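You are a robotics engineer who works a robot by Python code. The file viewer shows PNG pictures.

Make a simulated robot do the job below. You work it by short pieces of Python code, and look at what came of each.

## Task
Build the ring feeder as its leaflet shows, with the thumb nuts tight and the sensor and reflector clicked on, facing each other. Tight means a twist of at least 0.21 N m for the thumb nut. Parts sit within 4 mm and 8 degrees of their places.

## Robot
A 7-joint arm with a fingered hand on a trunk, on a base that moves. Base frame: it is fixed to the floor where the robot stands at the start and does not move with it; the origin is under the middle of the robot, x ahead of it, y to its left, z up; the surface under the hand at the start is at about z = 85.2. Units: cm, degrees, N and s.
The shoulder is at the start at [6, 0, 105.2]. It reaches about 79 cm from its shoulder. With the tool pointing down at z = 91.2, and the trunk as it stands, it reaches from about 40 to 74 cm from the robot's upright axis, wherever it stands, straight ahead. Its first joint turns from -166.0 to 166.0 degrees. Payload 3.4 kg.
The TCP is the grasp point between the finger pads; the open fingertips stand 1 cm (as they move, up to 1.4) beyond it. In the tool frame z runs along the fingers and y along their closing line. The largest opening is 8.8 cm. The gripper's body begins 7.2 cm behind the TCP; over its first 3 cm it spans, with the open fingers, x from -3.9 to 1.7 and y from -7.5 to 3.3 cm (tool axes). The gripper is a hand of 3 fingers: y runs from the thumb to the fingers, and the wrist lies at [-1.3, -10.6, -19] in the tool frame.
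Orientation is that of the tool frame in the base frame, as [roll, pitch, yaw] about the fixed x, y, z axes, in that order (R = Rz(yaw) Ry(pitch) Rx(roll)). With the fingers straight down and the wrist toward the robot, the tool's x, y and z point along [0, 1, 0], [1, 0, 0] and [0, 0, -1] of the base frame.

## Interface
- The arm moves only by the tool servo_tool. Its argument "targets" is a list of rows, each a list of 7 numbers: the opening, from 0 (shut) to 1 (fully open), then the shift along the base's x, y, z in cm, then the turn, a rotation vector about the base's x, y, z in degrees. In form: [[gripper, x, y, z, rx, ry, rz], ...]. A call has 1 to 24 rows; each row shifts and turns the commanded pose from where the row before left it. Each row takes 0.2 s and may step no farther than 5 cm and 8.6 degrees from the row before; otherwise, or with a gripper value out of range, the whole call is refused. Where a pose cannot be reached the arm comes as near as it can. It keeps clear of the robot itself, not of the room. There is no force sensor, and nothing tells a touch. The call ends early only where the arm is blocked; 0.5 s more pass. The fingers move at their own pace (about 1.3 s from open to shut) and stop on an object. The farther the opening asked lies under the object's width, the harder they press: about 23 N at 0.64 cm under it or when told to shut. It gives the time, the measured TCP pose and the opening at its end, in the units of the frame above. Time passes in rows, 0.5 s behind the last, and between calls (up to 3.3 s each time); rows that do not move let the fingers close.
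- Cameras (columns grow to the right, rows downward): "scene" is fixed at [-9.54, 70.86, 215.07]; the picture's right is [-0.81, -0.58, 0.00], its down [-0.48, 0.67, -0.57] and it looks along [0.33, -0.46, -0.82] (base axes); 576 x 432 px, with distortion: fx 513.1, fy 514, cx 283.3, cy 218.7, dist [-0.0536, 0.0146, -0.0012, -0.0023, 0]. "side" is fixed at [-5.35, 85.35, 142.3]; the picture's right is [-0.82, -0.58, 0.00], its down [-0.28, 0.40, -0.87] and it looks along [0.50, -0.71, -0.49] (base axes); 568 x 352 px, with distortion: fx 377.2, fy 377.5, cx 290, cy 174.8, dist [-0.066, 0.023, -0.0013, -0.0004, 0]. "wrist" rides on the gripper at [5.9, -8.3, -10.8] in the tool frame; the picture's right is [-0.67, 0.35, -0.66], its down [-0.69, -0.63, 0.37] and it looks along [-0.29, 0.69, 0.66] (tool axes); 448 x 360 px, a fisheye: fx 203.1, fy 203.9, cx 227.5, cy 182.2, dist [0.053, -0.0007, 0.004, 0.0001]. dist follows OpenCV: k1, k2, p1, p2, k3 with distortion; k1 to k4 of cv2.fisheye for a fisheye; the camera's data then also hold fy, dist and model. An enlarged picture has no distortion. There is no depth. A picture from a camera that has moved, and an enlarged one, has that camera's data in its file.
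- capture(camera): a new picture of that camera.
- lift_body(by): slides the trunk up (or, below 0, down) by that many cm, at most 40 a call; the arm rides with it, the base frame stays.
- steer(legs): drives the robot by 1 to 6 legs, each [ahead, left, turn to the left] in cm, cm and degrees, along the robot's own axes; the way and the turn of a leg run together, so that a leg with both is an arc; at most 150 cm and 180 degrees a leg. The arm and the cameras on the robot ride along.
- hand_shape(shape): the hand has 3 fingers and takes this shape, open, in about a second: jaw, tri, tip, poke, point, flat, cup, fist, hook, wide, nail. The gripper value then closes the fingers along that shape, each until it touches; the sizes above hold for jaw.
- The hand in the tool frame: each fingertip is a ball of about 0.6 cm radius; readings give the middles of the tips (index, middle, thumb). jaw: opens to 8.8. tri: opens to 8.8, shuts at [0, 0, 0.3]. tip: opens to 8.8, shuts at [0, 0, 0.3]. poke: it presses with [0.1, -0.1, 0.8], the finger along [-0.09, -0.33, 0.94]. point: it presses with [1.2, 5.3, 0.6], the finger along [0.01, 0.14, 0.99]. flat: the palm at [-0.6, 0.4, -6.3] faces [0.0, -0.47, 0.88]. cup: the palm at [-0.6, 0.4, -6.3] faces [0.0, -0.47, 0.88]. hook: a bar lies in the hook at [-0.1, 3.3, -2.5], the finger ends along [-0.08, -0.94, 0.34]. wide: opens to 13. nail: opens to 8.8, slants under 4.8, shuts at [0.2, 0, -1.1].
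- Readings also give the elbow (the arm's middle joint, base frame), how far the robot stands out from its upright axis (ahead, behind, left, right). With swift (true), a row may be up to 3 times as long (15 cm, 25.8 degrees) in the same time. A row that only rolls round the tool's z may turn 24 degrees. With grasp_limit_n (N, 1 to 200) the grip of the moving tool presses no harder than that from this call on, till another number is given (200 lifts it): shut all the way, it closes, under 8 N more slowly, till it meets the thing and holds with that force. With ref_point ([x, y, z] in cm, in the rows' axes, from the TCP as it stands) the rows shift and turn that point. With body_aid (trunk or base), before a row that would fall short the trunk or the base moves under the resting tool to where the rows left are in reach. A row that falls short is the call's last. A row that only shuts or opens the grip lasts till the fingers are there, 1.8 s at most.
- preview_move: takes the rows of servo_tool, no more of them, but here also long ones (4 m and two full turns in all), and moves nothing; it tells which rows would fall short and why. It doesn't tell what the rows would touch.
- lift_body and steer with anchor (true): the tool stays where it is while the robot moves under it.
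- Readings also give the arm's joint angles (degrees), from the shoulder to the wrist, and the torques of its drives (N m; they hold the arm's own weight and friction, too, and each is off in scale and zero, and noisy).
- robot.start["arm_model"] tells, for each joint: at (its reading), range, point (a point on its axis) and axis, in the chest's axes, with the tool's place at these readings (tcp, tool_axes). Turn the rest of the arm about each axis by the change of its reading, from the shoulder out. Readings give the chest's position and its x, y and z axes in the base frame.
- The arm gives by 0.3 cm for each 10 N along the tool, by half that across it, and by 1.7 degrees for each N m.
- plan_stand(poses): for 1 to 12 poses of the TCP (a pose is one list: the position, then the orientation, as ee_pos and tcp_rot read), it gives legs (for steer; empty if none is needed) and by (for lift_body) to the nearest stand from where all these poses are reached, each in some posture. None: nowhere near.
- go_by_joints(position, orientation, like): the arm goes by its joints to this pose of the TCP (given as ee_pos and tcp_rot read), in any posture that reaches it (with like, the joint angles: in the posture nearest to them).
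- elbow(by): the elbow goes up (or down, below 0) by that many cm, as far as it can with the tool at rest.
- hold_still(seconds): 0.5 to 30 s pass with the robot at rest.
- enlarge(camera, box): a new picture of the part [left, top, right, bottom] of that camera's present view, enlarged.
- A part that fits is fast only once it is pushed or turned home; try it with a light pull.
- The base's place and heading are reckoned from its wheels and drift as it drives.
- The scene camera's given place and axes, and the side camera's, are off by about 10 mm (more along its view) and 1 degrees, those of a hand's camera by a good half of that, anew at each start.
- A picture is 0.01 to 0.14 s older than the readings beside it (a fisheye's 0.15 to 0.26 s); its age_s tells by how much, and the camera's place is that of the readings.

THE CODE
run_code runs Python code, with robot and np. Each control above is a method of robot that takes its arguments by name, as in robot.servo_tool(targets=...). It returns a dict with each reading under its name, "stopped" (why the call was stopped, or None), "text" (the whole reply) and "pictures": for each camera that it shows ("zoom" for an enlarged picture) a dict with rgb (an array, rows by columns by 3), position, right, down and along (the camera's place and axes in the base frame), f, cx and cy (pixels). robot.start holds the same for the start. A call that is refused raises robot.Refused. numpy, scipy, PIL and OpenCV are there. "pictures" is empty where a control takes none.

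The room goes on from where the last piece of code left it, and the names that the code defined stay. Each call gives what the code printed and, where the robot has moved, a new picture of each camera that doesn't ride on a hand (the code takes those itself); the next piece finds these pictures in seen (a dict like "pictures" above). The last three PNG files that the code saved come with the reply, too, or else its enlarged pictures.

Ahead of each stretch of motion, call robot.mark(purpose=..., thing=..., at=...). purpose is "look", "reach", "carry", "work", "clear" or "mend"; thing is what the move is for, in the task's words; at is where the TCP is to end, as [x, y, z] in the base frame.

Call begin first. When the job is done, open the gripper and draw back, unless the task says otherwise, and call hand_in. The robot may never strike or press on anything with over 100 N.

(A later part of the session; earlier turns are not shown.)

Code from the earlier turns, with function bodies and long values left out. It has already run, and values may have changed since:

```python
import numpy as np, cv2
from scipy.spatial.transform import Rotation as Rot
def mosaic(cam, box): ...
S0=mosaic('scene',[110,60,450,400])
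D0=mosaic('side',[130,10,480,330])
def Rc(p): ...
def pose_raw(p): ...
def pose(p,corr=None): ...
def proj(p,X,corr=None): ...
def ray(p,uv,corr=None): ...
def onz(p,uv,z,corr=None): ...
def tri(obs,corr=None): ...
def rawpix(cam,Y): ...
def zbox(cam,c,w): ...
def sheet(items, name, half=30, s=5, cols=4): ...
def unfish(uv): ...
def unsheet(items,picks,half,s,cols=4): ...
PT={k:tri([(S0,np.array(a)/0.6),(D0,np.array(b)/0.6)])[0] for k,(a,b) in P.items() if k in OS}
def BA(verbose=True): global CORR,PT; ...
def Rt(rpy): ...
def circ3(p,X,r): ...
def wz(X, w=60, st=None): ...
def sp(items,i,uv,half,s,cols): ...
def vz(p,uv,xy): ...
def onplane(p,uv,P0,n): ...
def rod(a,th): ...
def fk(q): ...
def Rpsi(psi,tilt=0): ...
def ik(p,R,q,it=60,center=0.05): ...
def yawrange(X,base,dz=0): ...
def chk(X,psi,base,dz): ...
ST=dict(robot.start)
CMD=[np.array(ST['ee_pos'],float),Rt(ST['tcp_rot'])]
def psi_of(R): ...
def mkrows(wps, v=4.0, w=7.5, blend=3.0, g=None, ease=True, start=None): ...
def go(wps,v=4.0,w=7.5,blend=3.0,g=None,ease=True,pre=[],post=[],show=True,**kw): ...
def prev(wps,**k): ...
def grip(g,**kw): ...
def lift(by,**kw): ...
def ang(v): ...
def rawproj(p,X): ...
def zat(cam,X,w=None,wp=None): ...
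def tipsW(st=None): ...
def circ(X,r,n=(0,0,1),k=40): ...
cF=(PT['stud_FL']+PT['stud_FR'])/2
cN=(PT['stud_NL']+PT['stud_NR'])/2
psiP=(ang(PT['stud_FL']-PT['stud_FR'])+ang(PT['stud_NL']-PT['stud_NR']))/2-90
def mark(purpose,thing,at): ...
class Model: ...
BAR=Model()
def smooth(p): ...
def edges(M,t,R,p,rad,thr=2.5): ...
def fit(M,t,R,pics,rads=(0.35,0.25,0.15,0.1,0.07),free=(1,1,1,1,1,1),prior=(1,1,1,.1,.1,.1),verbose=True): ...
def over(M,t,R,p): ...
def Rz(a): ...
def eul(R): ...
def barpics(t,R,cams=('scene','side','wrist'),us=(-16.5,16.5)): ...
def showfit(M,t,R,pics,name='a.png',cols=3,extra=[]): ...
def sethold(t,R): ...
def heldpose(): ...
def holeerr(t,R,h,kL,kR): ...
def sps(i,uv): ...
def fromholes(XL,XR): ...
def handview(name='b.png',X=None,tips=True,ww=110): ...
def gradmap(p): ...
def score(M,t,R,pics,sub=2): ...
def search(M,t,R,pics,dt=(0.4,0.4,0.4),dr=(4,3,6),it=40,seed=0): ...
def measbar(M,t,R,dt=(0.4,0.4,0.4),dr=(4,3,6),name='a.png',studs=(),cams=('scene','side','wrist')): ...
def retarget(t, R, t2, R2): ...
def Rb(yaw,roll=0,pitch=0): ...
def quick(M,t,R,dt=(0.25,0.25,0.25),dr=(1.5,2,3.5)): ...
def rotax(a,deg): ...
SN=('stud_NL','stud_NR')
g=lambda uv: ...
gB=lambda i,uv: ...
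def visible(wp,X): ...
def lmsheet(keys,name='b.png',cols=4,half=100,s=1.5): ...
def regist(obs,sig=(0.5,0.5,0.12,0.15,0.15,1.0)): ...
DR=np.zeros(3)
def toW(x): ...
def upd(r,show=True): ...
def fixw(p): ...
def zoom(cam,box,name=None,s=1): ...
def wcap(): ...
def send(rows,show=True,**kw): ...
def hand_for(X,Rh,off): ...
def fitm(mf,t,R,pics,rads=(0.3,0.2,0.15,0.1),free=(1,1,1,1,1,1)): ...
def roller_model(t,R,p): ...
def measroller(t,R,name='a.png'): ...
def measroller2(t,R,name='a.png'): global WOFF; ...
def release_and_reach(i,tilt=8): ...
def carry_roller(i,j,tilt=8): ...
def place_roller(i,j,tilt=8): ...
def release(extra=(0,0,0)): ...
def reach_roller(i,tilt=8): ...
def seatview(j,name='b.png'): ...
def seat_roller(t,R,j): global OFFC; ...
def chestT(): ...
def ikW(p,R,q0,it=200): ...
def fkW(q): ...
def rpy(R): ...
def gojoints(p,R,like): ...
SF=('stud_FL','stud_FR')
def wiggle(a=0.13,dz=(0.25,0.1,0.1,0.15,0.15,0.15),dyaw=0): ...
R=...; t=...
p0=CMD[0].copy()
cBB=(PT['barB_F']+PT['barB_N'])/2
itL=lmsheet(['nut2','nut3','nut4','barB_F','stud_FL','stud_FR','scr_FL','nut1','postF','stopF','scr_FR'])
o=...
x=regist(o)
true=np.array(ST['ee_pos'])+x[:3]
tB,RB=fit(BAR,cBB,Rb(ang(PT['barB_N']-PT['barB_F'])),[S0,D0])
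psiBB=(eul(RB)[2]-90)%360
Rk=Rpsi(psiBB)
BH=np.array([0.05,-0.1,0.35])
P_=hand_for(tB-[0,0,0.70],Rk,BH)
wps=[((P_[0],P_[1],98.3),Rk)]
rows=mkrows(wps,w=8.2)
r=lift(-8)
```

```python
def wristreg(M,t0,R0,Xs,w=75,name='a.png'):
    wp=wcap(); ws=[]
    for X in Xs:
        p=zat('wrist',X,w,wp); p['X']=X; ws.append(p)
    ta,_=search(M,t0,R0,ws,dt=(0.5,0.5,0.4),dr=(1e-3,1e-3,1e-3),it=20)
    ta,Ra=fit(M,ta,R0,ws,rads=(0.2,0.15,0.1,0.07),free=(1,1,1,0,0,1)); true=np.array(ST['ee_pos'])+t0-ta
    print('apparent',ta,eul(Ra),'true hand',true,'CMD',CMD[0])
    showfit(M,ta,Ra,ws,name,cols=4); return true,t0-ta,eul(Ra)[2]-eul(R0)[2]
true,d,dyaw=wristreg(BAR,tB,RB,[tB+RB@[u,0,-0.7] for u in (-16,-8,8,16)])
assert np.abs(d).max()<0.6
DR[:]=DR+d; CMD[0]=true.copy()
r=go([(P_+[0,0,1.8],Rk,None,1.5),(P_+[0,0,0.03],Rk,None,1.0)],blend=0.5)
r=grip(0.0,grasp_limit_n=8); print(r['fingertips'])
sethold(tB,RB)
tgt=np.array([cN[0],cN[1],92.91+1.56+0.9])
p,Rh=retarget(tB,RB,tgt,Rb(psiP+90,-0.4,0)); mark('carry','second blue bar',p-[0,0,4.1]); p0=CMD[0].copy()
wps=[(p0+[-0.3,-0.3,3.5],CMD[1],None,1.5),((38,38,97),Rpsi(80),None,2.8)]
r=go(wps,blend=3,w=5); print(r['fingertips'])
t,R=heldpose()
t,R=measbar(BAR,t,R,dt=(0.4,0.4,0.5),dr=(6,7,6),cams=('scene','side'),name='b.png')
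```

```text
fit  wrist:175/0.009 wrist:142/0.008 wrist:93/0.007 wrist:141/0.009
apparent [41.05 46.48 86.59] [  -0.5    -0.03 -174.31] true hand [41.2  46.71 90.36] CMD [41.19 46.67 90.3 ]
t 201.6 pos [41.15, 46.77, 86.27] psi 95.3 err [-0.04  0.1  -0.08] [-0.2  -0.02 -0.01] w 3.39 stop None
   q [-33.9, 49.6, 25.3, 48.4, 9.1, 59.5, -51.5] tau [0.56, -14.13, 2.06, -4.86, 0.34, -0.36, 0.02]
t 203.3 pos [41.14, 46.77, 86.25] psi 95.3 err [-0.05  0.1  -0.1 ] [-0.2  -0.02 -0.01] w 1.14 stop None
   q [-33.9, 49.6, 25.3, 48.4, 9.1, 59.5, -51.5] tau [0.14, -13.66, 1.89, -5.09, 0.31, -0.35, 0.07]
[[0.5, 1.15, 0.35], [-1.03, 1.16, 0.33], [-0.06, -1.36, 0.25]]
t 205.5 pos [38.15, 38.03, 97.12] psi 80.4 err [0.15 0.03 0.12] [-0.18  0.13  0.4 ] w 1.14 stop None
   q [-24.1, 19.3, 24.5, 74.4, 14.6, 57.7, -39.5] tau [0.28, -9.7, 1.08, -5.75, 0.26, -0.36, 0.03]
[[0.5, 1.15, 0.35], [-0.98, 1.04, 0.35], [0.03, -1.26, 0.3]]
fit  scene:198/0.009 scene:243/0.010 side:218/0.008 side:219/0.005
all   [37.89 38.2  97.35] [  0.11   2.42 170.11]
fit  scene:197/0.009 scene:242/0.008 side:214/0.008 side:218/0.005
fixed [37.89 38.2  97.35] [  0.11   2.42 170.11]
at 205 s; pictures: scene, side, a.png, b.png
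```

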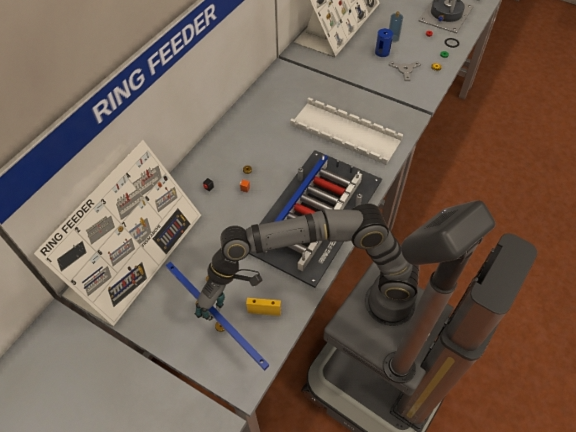

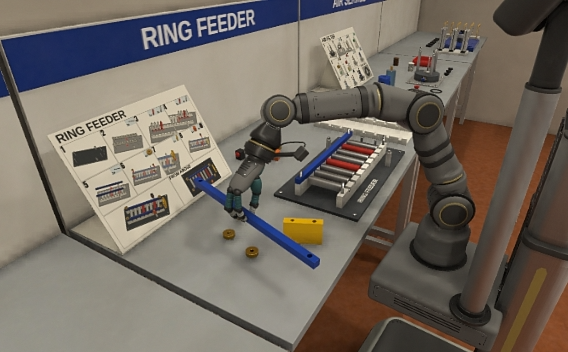

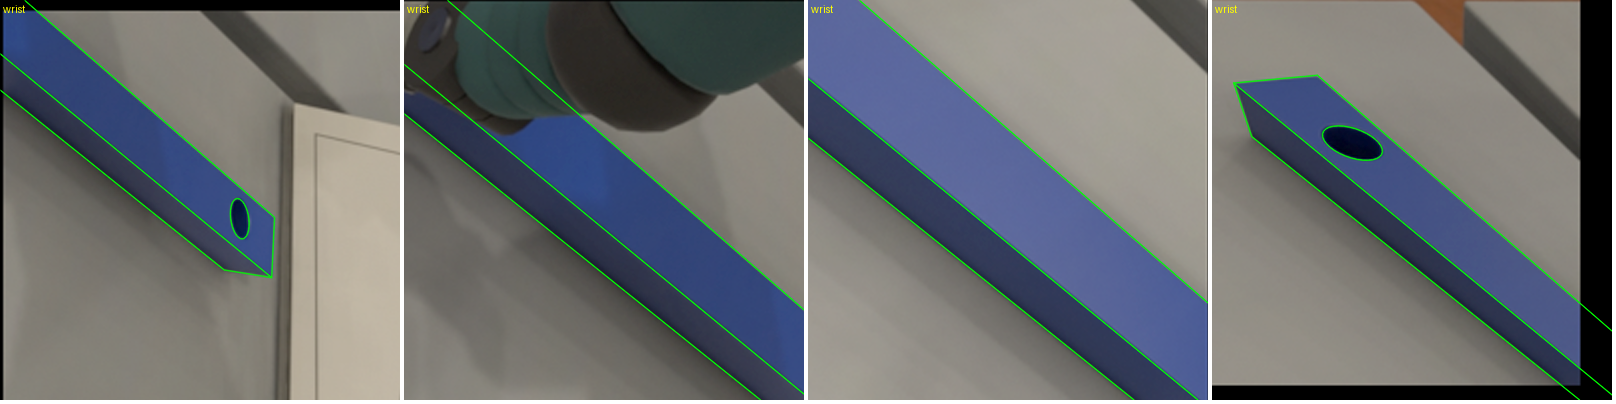

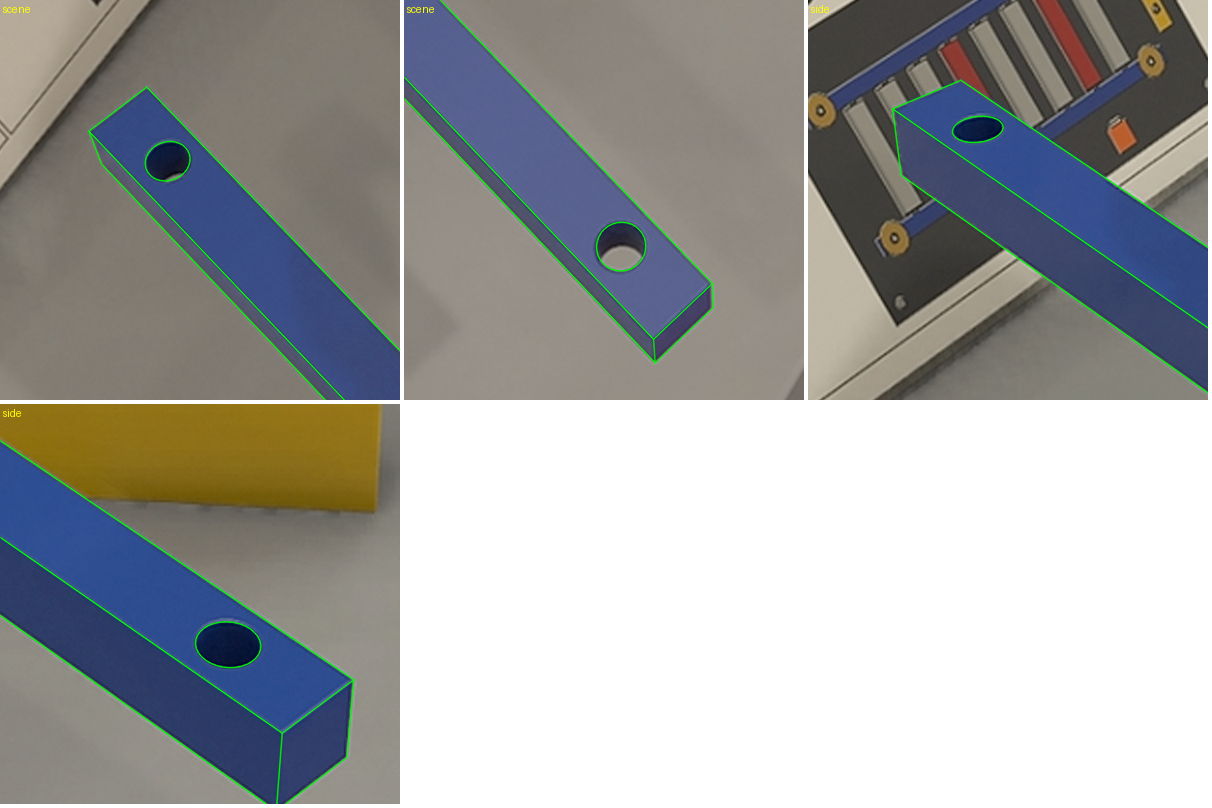

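```python
tgt=np.array([cN[0],cN[1],92.91+1.56+1.2])
p,Rh=retarget(t,R,tgt,Rb(psiP+90,-0.3,0.8))
wps=[((34.5,6,97.6),Rz(10)@Rh,None,3.3),(p+[0.3,2,1.0],Rh,None,3.0),(p,Rh,None,1.2)]
rows=mkrows(wps,w=6.5,blend=4)+[[0]*7]*2; print(len(rows),robot.preview_move(targets=rows[:24])['text'])
r=send(rows); print(r['fingertips'])
t,R=measbar(BAR,tgt,Rb(psiP+90,0,0.8),dt=(0.5,0.5,0.5),dr=(3,3,3),studs=SN,cams=('scene','side'))
holeerr(t,R,1.56,*SN)
```

```text
20 every row is in reach
fingertips at the last pose, as now bent (base frame): [[33.4, -7.1, 95.0], [33.5, -8.6, 95.0], [31.0, -7.8, 95.0]]
t 211.4 pos [32.43, -7.88, 95.37] psi 5.49 err [0.01 0.2  0.06] [0.07 0.11 0.46] w 1.36 stop None
   q [-44.1, -59.4, -37.4, 131.3, -38.2, 63.5, 12.6] tau [-0.02, 3.73, 3.47, -4.4, -0.07, -0.69, 0.1]
[[0.5, 1.15, 0.35], [-0.89, 1.2, 0.33], [0.08, -1.3, 0.15]]
fit  scene:100/0.016 scene:249/0.004 side:274/0.011 side:288/0.008
all   [32.17 -7.48 95.76] [ 1.14 -0.76 94.05]
fit  scene:99/0.016 scene:249/0.004 side:273/0.011 side:289/0.008
fixed [32.17 -7.48 95.76] [ 1.15 -0.76 94.05]
stud - hole bottom: L [ 0.11 -0.52 -1.52] R [ 0.76 -0.44 -1.07]
at 211 s; pictures: scene, side, a.png
```

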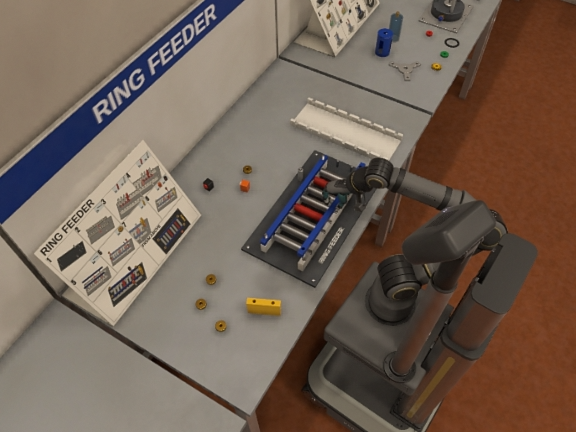

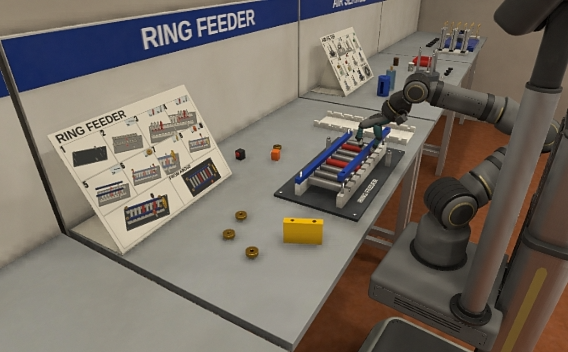

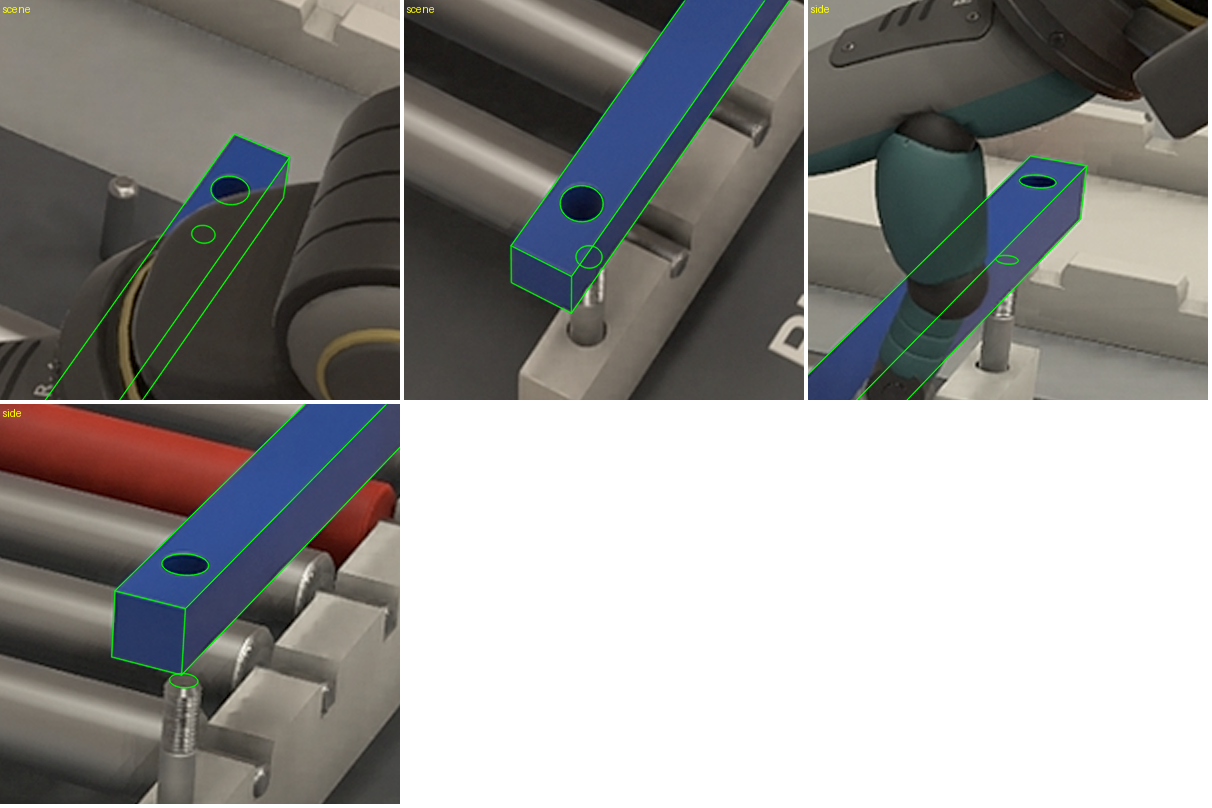

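```python
tgt=np.array([cN[0],cN[1],92.91+1.56+0.5])
p,Rh=retarget(t,R,tgt,Rb(psiP+90,0,0))
r=go([(p,Rh)],v=0.35,w=0.8,post=[[0]*7]*2); print(r['fingertips'])
t,R=measbar(BAR,tgt,Rb(psiP+90,0,0),dt=(0.3,0.3,0.3),dr=(2,2,1.5),studs=SN,cams=('scene','side'))
eL,eR=holeerr(t,R,1.56,*SN)
```

```text
t 212.8 pos [32.84, -8.33, 94.53] psi 5.98 err [-0.    0.22 -0.  ] [-0.13 -0.08 -0.14] w 1.36 stop None
   q [-43.6, -60.1, -38.7, 133.0, -39.9, 60.9, 11.6] tau [0.17, 3.42, 3.49, -4.41, -0.08, -0.6, 0.08]
[[0.5, 1.15, 0.35], [-0.89, 1.2, 0.33], [0.08, -1.3, 0.15]]
fit  scene:136/0.010 scene:248/0.005 side:271/0.009 side:290/0.008
all   [32.62 -7.92 94.88] [-0.05  0.23 94.61]
fit  scene:137/0.010 scene:248/0.005 side:271/0.009 side:293/0.008
fixed [32.62 -7.92 94.88] [-0.05  0.23 94.61]
stud - hole bottom: L [-0.21 -0.04 -0.34] R [ 0.11  0.02 -0.48]
at 213 s; pictures: scene, side, a.png
```

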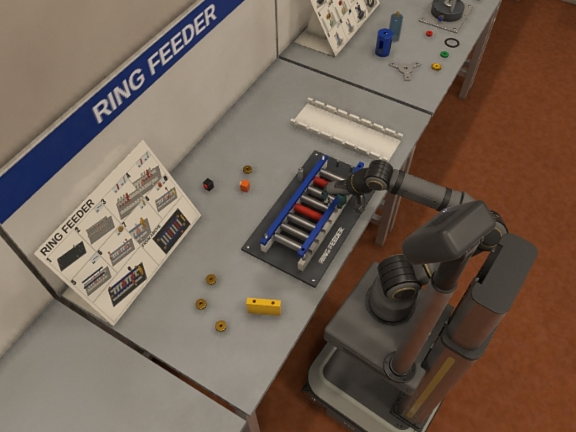

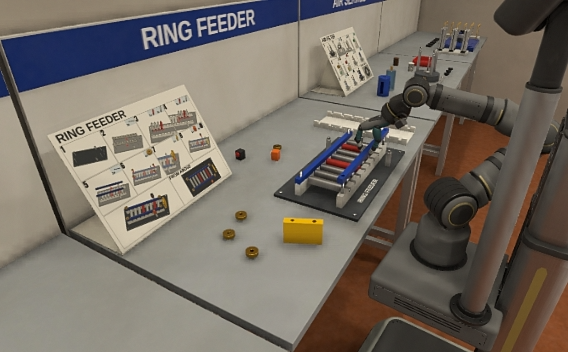

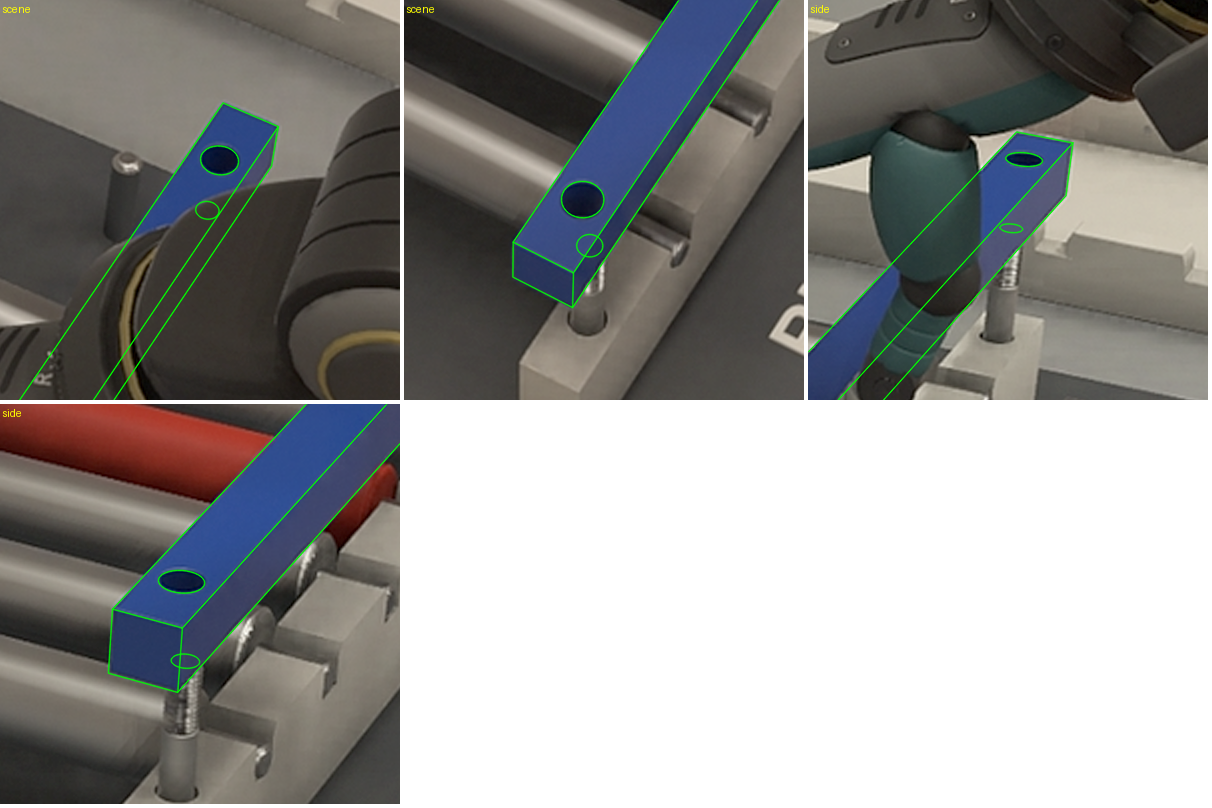

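```python
p0=CMD[0].copy(); Rh=Rz(0.55)@CMD[1]
r=go([(p0+[-0.05,-0.01,-0.1],Rh,None,0.06),(p0+[-0.05,-0.01,-1.7],Rh,None,0.35)],blend=0.02,ease=False,post=[[0]*7]); print(r['fingertips'])
t,R=measbar(BAR,t+[-0.05,0,-1.7],Rb(psiP+90),dt=(0.2,0.2,0.6),dr=(2,4,1),studs=SN,cams=('scene','side'))
eL,eR=holeerr(t,R,1.56,*SN)
```

```text
t 214.6 pos [32.88, -8.44, 92.92] psi 6.88 err [0.09 0.12 0.09] [-0.23 -0.09  0.21] w 1.36 stop None
   q [-42.8, -61.1, -40.5, 135.9, -40.9, 58.5, 10.6] tau [0.43, 2.94, 3.23, -4.23, -0.1, -0.66, 0.06]
[[0.5, 1.15, 0.35], [-0.89, 1.2, 0.33], [0.08, -1.3, 0.15]]
fit  scene:137/0.010 scene:236/0.005 side:247/0.010 side:288/0.008
all   [32.52 -7.98 93.23] [-0.18 -0.08 95.18]
fit  scene:135/0.010 scene:238/0.005 side:250/0.009 side:289/0.008
fixed [32.52 -7.98 93.23] [-0.18 -0.07 95.18]
stud - hole bottom: L [0.06 0.03 1.21] R [0.03 0.06 1.25]
at 215 s; pictures: scene, side, a.png
```

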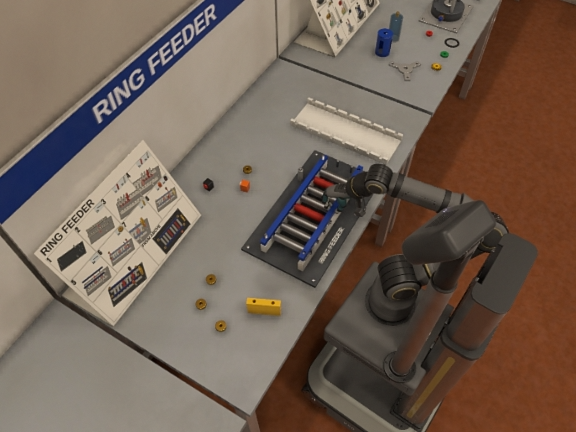

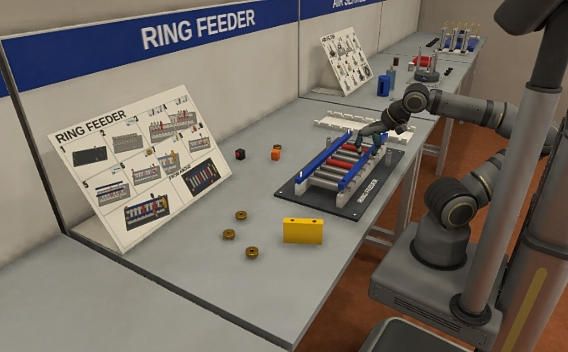

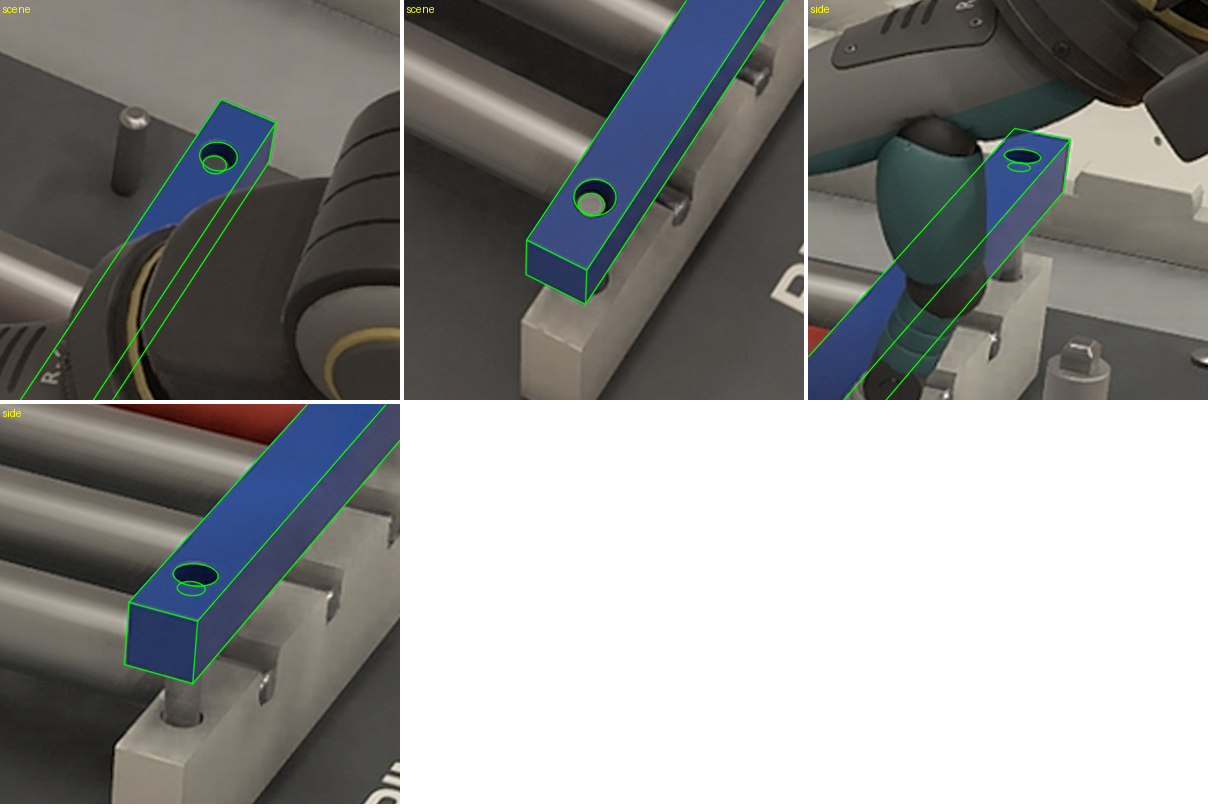

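```python
n=Rz(psiP)[:,0]; a=0.11
xs=np.array([0,-a,-a*0.2,a,a*0.2,0]); dx=np.diff(np.concatenate([[0],xs])); dz=(0.25,0.1,0.1,0.15,0.15,0.15)
rows=[[0,0.045,0.045,-0.22,0,0,0]]+[[0,dx[i]*n[0],dx[i]*n[1],-dz[i],0,0,0] for i in range(6)]
r=send(rows); print(r['fingertips'])
t,R=measbar(BAR,t+[0.04,0.04,-0.9],R,dt=(0.15,0.15,0.6),dr=(2,3,0.6),studs=SN,cams=('scene','side'))
eL,eR=holeerr(t,R,1.56,*SN)
if min(eL[2],eR[2])>1.8:
    p0=CMD[0].copy(); e=(eL+eR)/2
    r=go([(p0+[e[0]*0.5,e[1]*0.5,91.26-t[2]-0.1],CMD[1])],v=0.4); print(r['fingertips'])
    t,R=measbar(BAR,np.array([cN[0],cN[1],91.3]),R,dt=(0.2,0.2,0.4),dr=(2,2,0.6),studs=SN,cams=('scene','side'))
    eL,eR=holeerr(t,R,1.56,*SN)
```

```text
t 216.4 pos [32.81, -8.2, 91.76] psi 6.88 err [-0.03  0.31  0.05] [-0.23 -0.09  0.21] w 1.36 stop None
   q [-42.1, -61.1, -41.5, 137.9, -41.6, 56.6, 10.7] tau [0.28, 2.85, 3.38, -4.06, 0.04, -0.71, 0.08]
[[0.5, 1.15, 0.35], [-0.89, 1.2, 0.33], [0.08, -1.3, 0.15]]
fit  scene:128/0.012 scene:225/0.005 side:222/0.009 side:281/0.007
all   [32.55 -7.89 92.18] [-0.12  0.01 95.29]
fit  scene:128/0.011 scene:227/0.005 side:223/0.009 side:282/0.007
fixed [32.55 -7.89 92.18] [-0.12  0.01 95.29]
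stud - hole bottom: L [ 0.07 -0.06  2.29] R [-0.03 -0.04  2.28]
t 217.4 pos [32.84, -8.34, 90.99] psi 6.88 err [-0.01  0.2   0.3 ] [-0.22 -0.19  0.21] w 1.39 stop None
   q [-42.3, -61.9, -42.7, 139.4, -43.2, 55.4, 11.4] tau [0.69, 4.44, 2.22, -2.91, -0.2, -0.15, 0.05]
[[0.5, 1.15, 0.35], [-0.91, 1.12, 0.28], [0.08, -1.3, 0.15]]
fit  scene:126/0.010 scene:229/0.006 side:223/0.009 side:271/0.006
all   [32.56 -7.91 91.26] [-0.51  0.02 95.28]
fit  scene:126/0.010 scene:235/0.006 side:229/0.009 side:273/0.006
fixed [32.56 -7.91 91.26] [-0.52  0.02 95.28]
stud - hole bottom: L [ 0.05 -0.04  3.21] R [-0.04 -0.02  3.2 ]
at 218 s; pictures: scene, side, a.png
```

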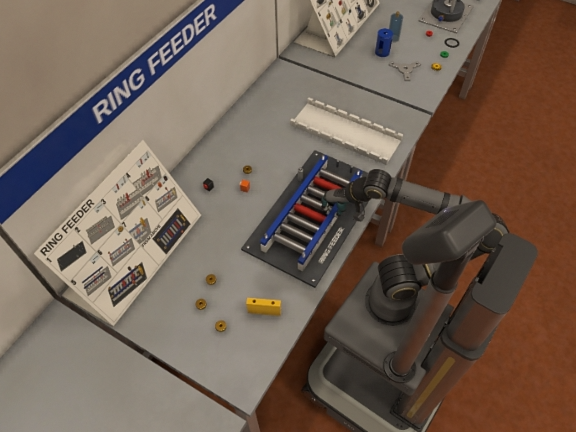

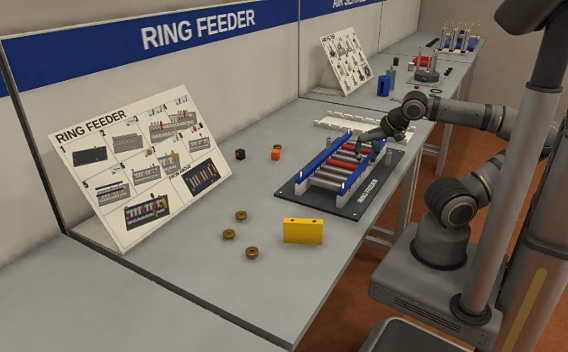

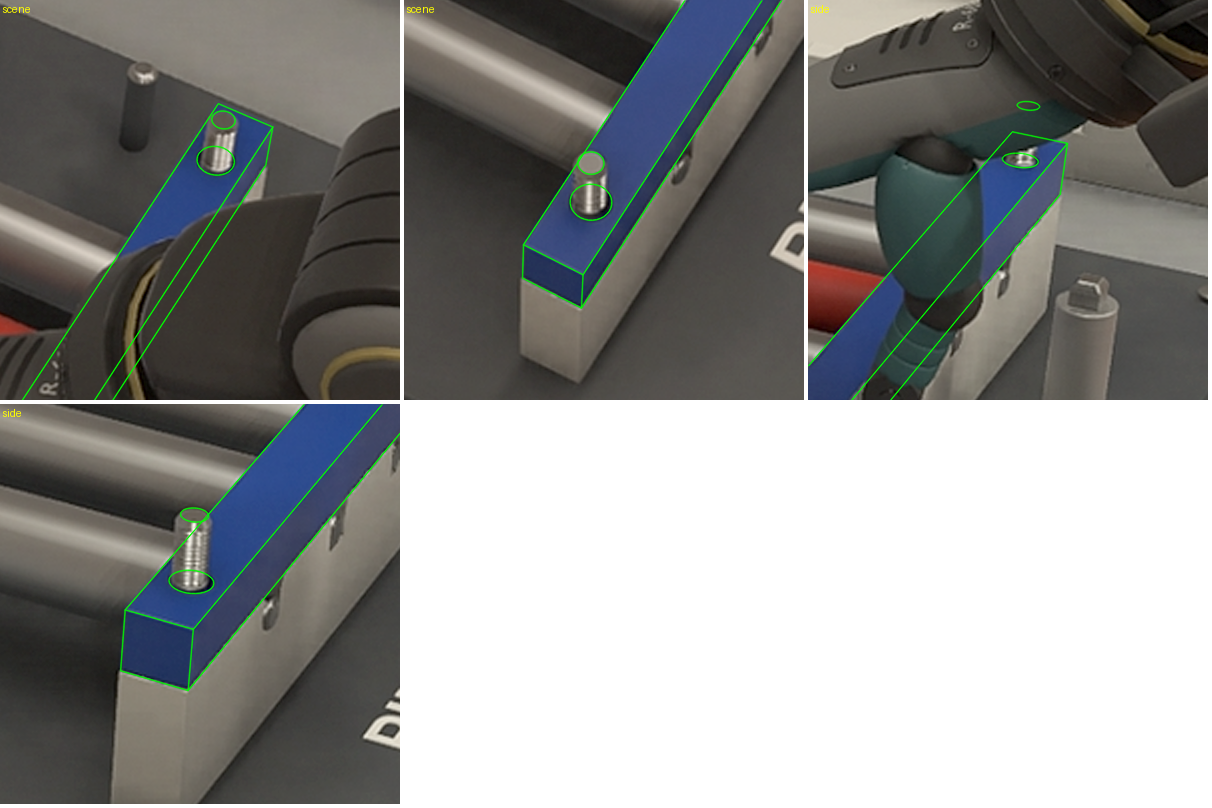

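```python
tBN,RBN=t,R
p0=CMD[0].copy(); mark('clear','second blue bar',(p0[0],p0[1],95.5))
r=grip(0.48,show=False)
print(ST['chest position'])
for k in ('stud_NL','stud_FL','stud_NR','stud_FR'):
    X=PT[k]+[0,0,0.3]
    for dz in (-15,-9): print(k,dz,yawrange(X,(0.2,-1.2),dz))
P_=PT['nut4']+[0,0,3.5]
wps=[((p0[0],p0[1],96),Rpsi(psiP+2),None,3),((37,25,96),Rpsi(50),None,4.6),(P_,Rpsi(70),None,3.5)]
rows=mkrows(wps,w=8.2,blend=3); print(len(rows),robot.preview_move(targets=rows[:24])['text'])
```

```text
[0.14, -1.07, 90.23]
stud_NL -15 ([-137, 183], array([-21., -42.,  -2., 138.,   1.,  47.,  -4.]))
stud_NL -9 None
stud_FL -15 ([-123, 157], array([-16., -14.,  -1., 117.,   2.,  39.,  -3.]))
stud_FL -9 ([-143, 177], array([-16., -10.,  -1., 126.,   3.,  28.,  -4.]))
stud_NR -15 ([-180, 100], array([ 41., -18.,  -2., 122.,   2.,  40.,  -3.]))
stud_NR -9 ([-200, 130], array([ 41., -15.,  -2., 130.,   2.,  28.,  -4.]))
stud_FR -15 ([-149, 81], array([ 31.,   2.,  -1., 101.,   2.,  40.,  -3.]))
stud_FR -9 ([-159, 91], array([ 31.,   5.,  -1., 109.,   3.,  29.,  -4.]))
15 every row is in reach
fingertips at the last pose, as now bent (base frame): [[38.7, 40.3, 89.7], [40.2, 40.4, 89.7], [37.3, 35.0, 89.8]]
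at 219 s; pictures: scene, side
```

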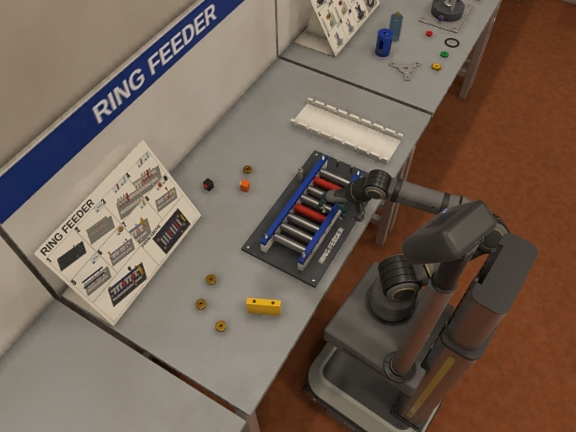

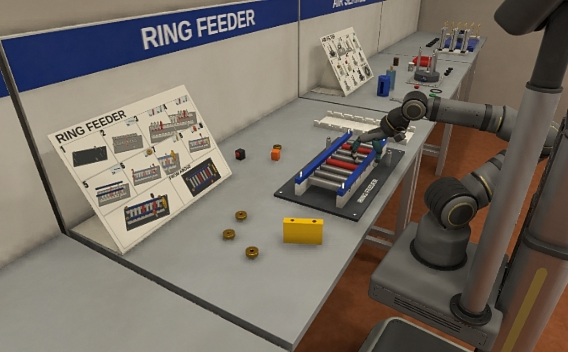

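```python
Rk=Rpsi(70); P_=PT['nut2']+[0,0,3.3]
mark('reach','thumb nut',PT['nut2']-[0,0,0.15])
wps=[((p0[0],p0[1],96),Rpsi(psiP+2),None,3),((46,20,96),Rpsi(60),None,4.6),(P_,Rk,None,3.0)]
rows=mkrows(wps,w=8.2,blend=3)+[[0.48]+[0]*6]; print(len(rows),robot.preview_move(targets=rows[:24])['text'])
r=send(rows)
wp=wcap(); pw=zat('wrist',PT['nut2']-[0,0,0.5],60,wp); pw2=zat('wrist',PT['nut4']-[0,0,0.5],50,wp); pw3=zat('wrist',PT['nut3']-[0,0,0.5],50,wp)
sheet([('n2',pw,proj(pw,PT['nut2']-[0,0,0.5]),[proj(pw,circ(PT['nut2'],0.43))]),('n3',pw3,proj(pw3,PT['nut3']-[0,0,0.5]),[proj(pw3,circ(PT['nut3'],0.43))]),('n4',pw2,proj(pw2,PT['nut4']-[0,0,0.5]),[proj(pw2,circ(PT['nut4'],0.43))])],'a.png',half=220,s=1,cols=3)
sheet([(k,D0,proj(D0,PT[k]-[0,0,0.6])) for k in ('nut2','nut3','nut4')],'b.png',half=50,s=4,cols=3)
```

```text
15 every row is in reach
fingertips at the last pose, as now bent (base frame): [[50.0, 31.1, 89.5], [51.5, 31.2, 89.5], [48.6, 25.7, 89.6]]
t 223.3 pos [49.58, 28.21, 89.83] psi 70.3 err [-0.15  0.2   0.03] [-0.28  0.1   0.3 ] w 4.25 stop None
   q [-160.0, -47.1, -104.2, 77.5, -31.4, 54.0, -23.6] tau [0.57, 9.83, 4.75, -3.38, 0.17, -0.52, 0.09]
at 223 s; pictures: scene, side, a.png, b.png
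```

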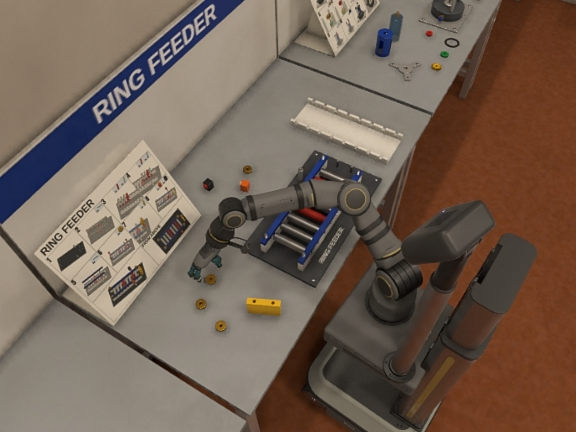

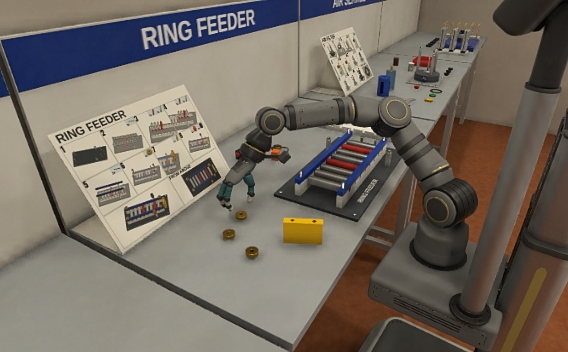

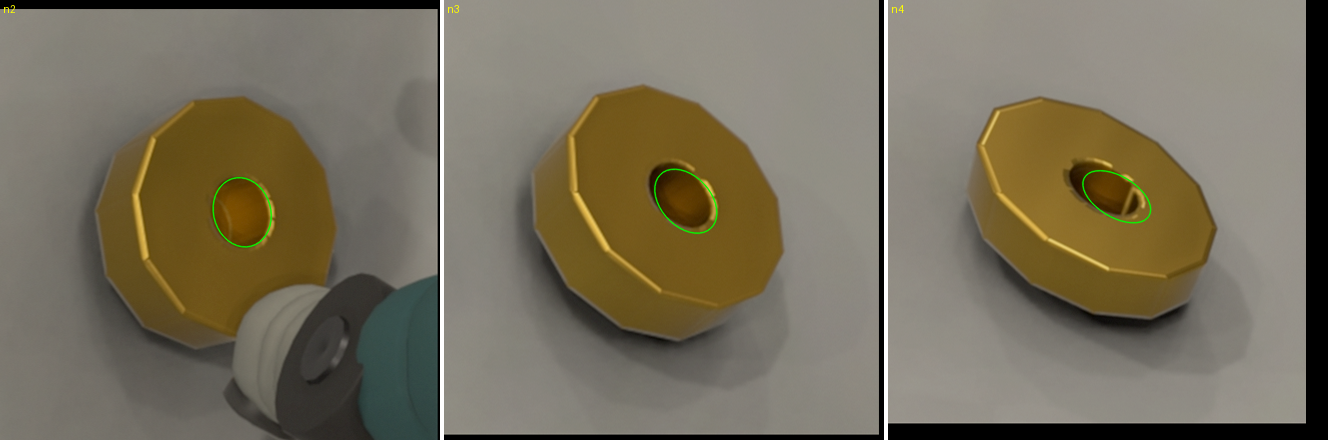

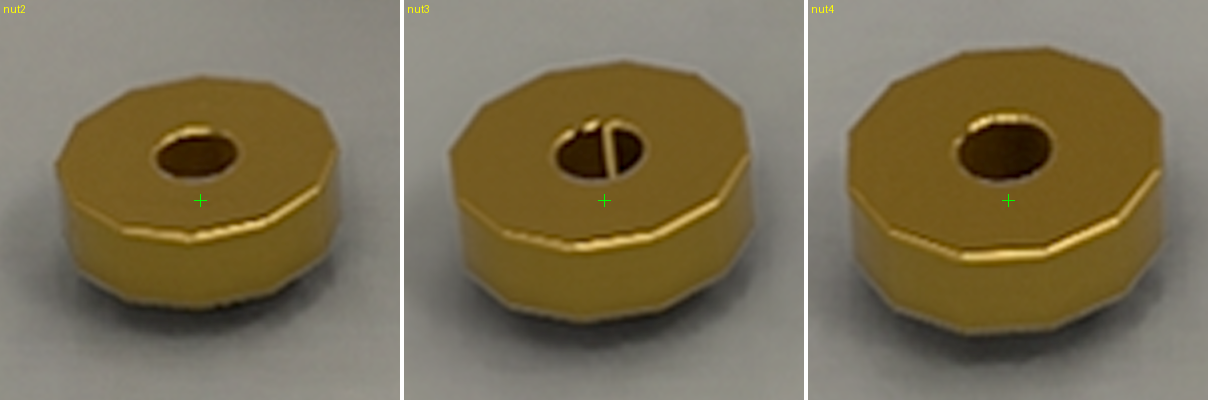

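```python
def mknut(Rr=1.49,h=0.93):
    M=Model(); a=np.radians(np.arange(13)*30); V=np.stack([Rr*np.cos(a),Rr*np.sin(a),0*a],1)
    for i in range(12):
        n=(V[i]+V[i+1]); n/=np.linalg.norm(n)
        M.seg(V[i],V[i+1],(0,0,1),n,step=0.1); M.seg(V[i]-[0,0,h],V[i+1]-[0,0,h],n,n,step=0.1)
    M.circle((0,0,0),0.44,k=24,w=0.7); return M.done()
def fitnut(M,t,pics,dt=(0.15,0.15,0.15),tilt=1e-3,free=(1,1,1,0,0,1),yaw=None,it=30):
    t,R=search(M,t,Rz(yaw or 0),pics,dt=dt,dr=(tilt,tilt,15),it=it)
    return fit(M,t,R,pics,rads=(0.12,0.08,0.06),free=free)
for Rr,h in ((1.46,0.9),(1.49,0.9),(1.49,0.95),(1.52,0.95)):
    M=mknut(Rr,h); print(Rr,h); 
    t,R=fitnut(M,PT['nut4'],[S0,D0],it=15); print(t,eul(R))
NUT=mknut(1.49,0.93)
t,R=fitnut(NUT,PT['nut2'],[S0,D0]); print(t,eul(R)); tn2,Rn2=t,R
ta,Ra=fit(NUT,t,R,[pw],rads=(0.2,0.12,0.08,0.06),free=(1,1,1,0,0,1)); print(ta,eul(Ra))
sheet([('w',pw,proj(pw,ta-[0,0,0.5]),over(NUT,ta,Ra,pw))],'a.png',half=150,s=2,cols=1)
sheet([(p['cam'],p,proj(p,t-[0,0,0.5]),over(NUT,t,R,p)) for p in (S0,D0)],'b.png',half=50,s=5,cols=2)
```

```text
1.46 0.9
fit  scene:106/0.011 side:103/0.016
[38.4  37.21 86.46] [ 0.   -0.   -5.71]
1.49 0.9
fit  scene:136/0.011 side:133/0.008
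[38.43 37.2  86.46] [-0.    0.   -5.18]
1.49 0.95
fit  scene:136/0.010 side:125/0.015
[38.41 37.21 86.52] [-0.    0.   -5.47]
1.52 0.95
fit  scene:120/0.013 side:108/0.009
[38.43 37.2  86.45] [ 0.   0.  -5.9]
fit  scene:142/0.009 side:141/0.018
[49.73 27.99 86.46] [-0.   -0.   10.25]
fit  wrist:118/0.005
[49.63 27.95 86.61] [-0.   -0.    9.77]
at 223 s; pictures: a.png, b.png
```

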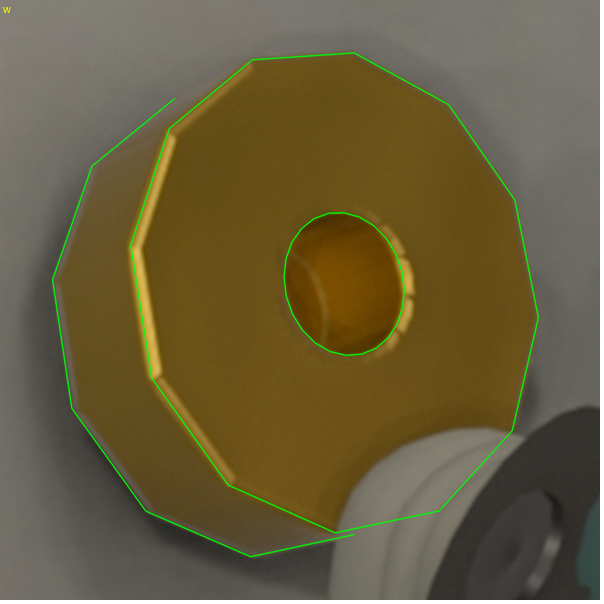

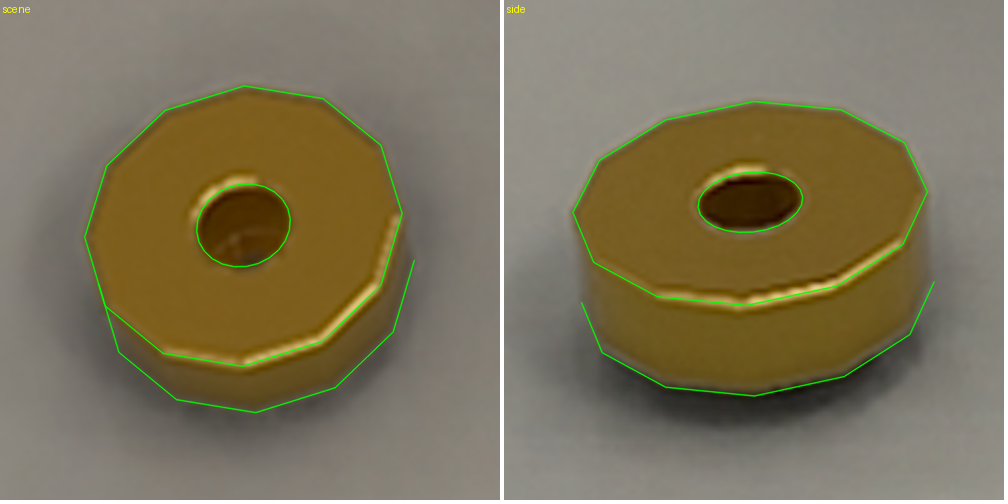

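```python
NUT=mknut(1.49,0.91)
d=tn2-ta; d[2]*=0.5; true=np.array(ST['ee_pos'])+d; DR[:]=DR+d; CMD[0]=true.copy(); print(true)
NH=np.array([-0.15,-0.15,0.3]); Rk=Rpsi(58)
P_=hand_for(tn2-[0,0,0.45],Rk,NH)
r=go([(P_+[0,0,1.8],Rk,None,1.5),(P_,Rk,None,1.0)],blend=0.5,w=7)
r=grip(0.0,grasp_limit_n=8); print(r['fingertips'])
mark('carry','thumb nut',PT['stud_FL']+[0,0,1])
r=go([(CMD[0]+[-0.5,-1,8],Rk)],v=2.5); print(r['fingertips'])
Rp=Rpsi(100); pg=PT['stud_FL']+[0,0,4.5]
q1,e,a=ikW(pg,Rp,[10,-10,10,115,60,60,-90]); print(np.degrees(q1),e,a)
qa=np.radians(ST['joint angles'])
for s in np.linspace(0,1,11):
    x,R,ps=fkW(qa+s*(q1-qa)); print(round(s,1),x,'tool z',R[:,2],'elbow',ps[3])
handview('b.png')
```

```text
[49.68 28.25 89.75]
t 224.7 pos [49.72, 28.1, 86.34] psi 58.3 err [ 0.04 -0.09  0.03] [-0.16 -0.25  0.3 ] w 4.25 stop None
   q [-159.2, -41.6, -110.2, 87.5, -34.4, 41.9, -8.7] tau [0.41, 8.35, 4.11, -3.9, 0.02, -0.57, 0.03]
t 226.2 pos [49.73, 28.08, 86.34] psi 58.3 err [ 0.05 -0.11  0.03] [-0.16 -0.25  0.3 ] w 2.4 stop None
   q [-159.2, -41.6, -110.2, 87.5, -34.4, 41.9, -8.7] tau [0.06, 8.58, 4.2, -4.15, 0.03, -0.55, 0.08]
[[0.49, 1.75, 0.33], [-1.02, 1.77, 0.33], [-0.03, -1.86, 0.15]]
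t 227.8 pos [49.26, 27.13, 94.41] psi 58.3 err [ 0.08 -0.06  0.1 ] [-0.16 -0.25  0.3 ] w 2.31 stop None
   q [-156.8, -37.8, -103.6, 78.9, -30.3, 54.1, -11.0] tau [-0.34, 7.89, 3.77, -4.54, -0.02, -0.47, 0.11]
[[0.48, 1.69, 0.3], [-0.97, 1.62, 0.25], [-0.03, -1.86, 0.15]]
[ 40.41  17.31  52.86  81.68  23.32  87.   -89.89] 6.4047456679787536e-15 1.1407351881012035e-14
0.0 [49.41 27.09 94.21] tool z [ 0. -0. -1.] elbow [ 23.15  -4.79 110.16]
0.1 [ 49.14  21.51 102.71] tool z [ 0.13  0.04 -0.99] elbow [ 19.04  -8.22 112.16]
0.2 [ 46.89  17.51 108.95] tool z [ 0.26  0.02 -0.96] elbow [ 14.47  -9.43 113.8 ]
0.3 [ 44.04  15.7  112.35] tool z [ 0.36 -0.06 -0.93] elbow [ 10.46  -8.59 115.04]
0.4 [ 41.94  15.61 112.85] tool z [ 0.41 -0.17 -0.9 ] elbow [  7.84  -6.3  115.85]
0.5 [ 41.18  16.18 110.85] tool z [ 0.4  -0.28 -0.87] elbow [  7.    -3.48 116.26]
0.6 [ 41.53  16.38 107.18] tool z [ 0.34 -0.35 -0.87] elbow [  7.9   -1.05 116.32]
0.7 [ 42.33  15.75 102.93] tool z [ 0.25 -0.37 -0.89] elbow [ 10.03   0.2  116.08]
0.8 [42.98 14.37 99.26] tool z [ 0.14 -0.32 -0.94] elbow [ 12.62  -0.18 115.62]
0.9 [43.3  12.54 97.19] tool z [ 0.05 -0.2  -0.98] elbow [ 14.8   -2.22 115.01]
1.0 [43.35 10.28 97.41] tool z [-0. -0. -1.] elbow [ 15.77  -5.55 114.32]
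at 228 s; pictures: scene, side, b.png
```

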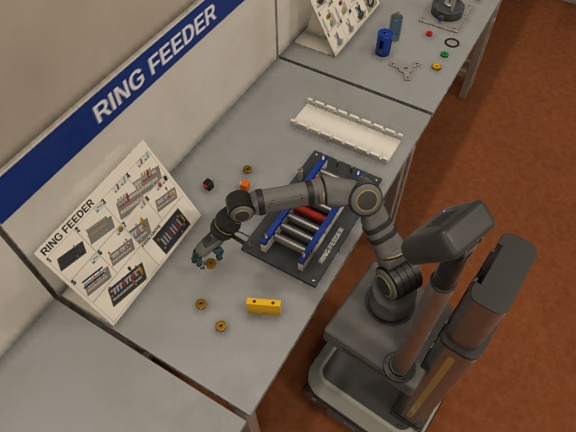

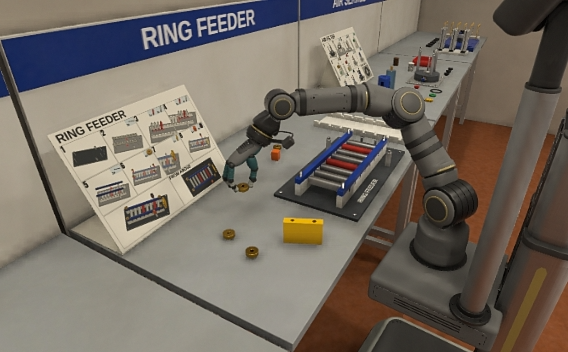

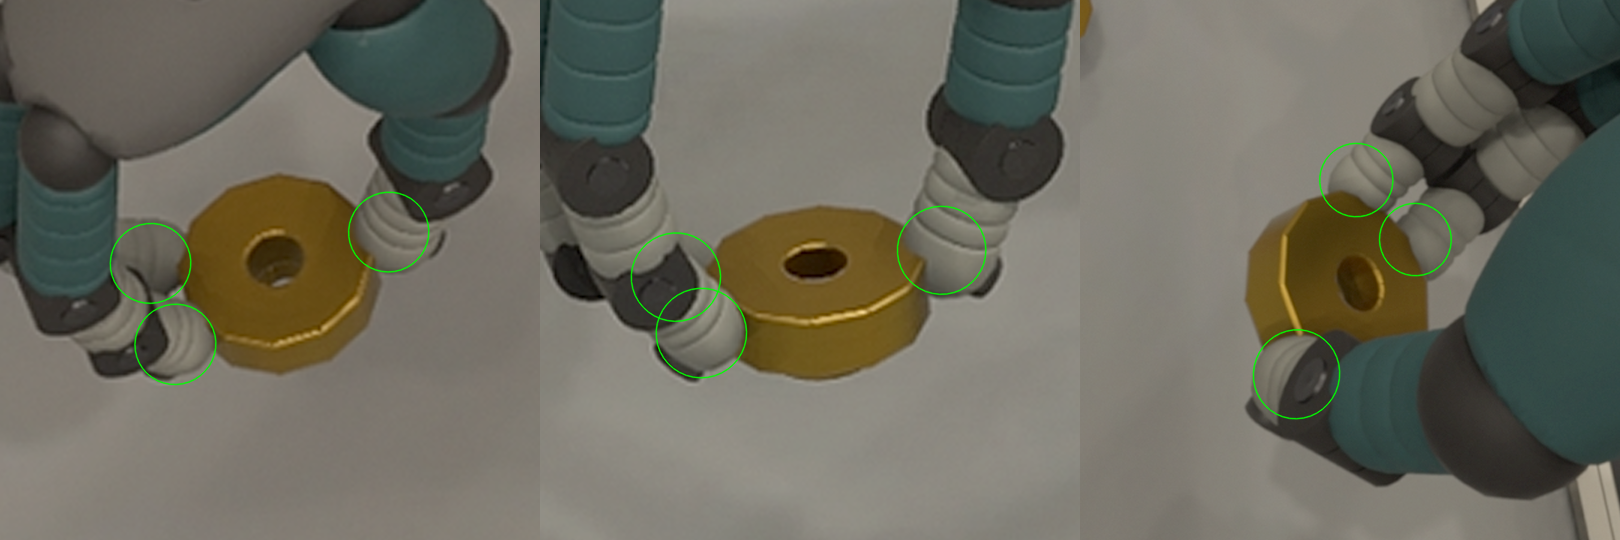

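```python
def pv(wps,extra=[]):
    rows=[]; p,R=CMD[0],CMD[1]
    for w_ in wps:
        rows.append([0.0]+[float(v) for v in np.array(w_[0])-p]+[float(v) for v in np.degrees(Rot.from_matrix(w_[1]@R.T).as_rotvec())]); p,R=np.array(w_[0]),w_[1]
    tx=robot.preview_move(targets=rows+extra)['text']; print(tx.split('\n')[0]); return tx
X=PT['stud_FL']+[0,0,0.3]
for ps0,n in ((110,10),(130,11),(90,9)):
    print(ps0,n); pv([(X+[0,0,3],Rpsi(ps0)),(X,Rpsi(ps0))],[[0,0,0,0,0,0,-22]]*n+[[0,0,0,0,0,0,22]]*n)
```

```text
110 10
every row is in reach
130 11
every row is in reach
90 9
every row is in reach
at 228 s; pictures: scene, side
```

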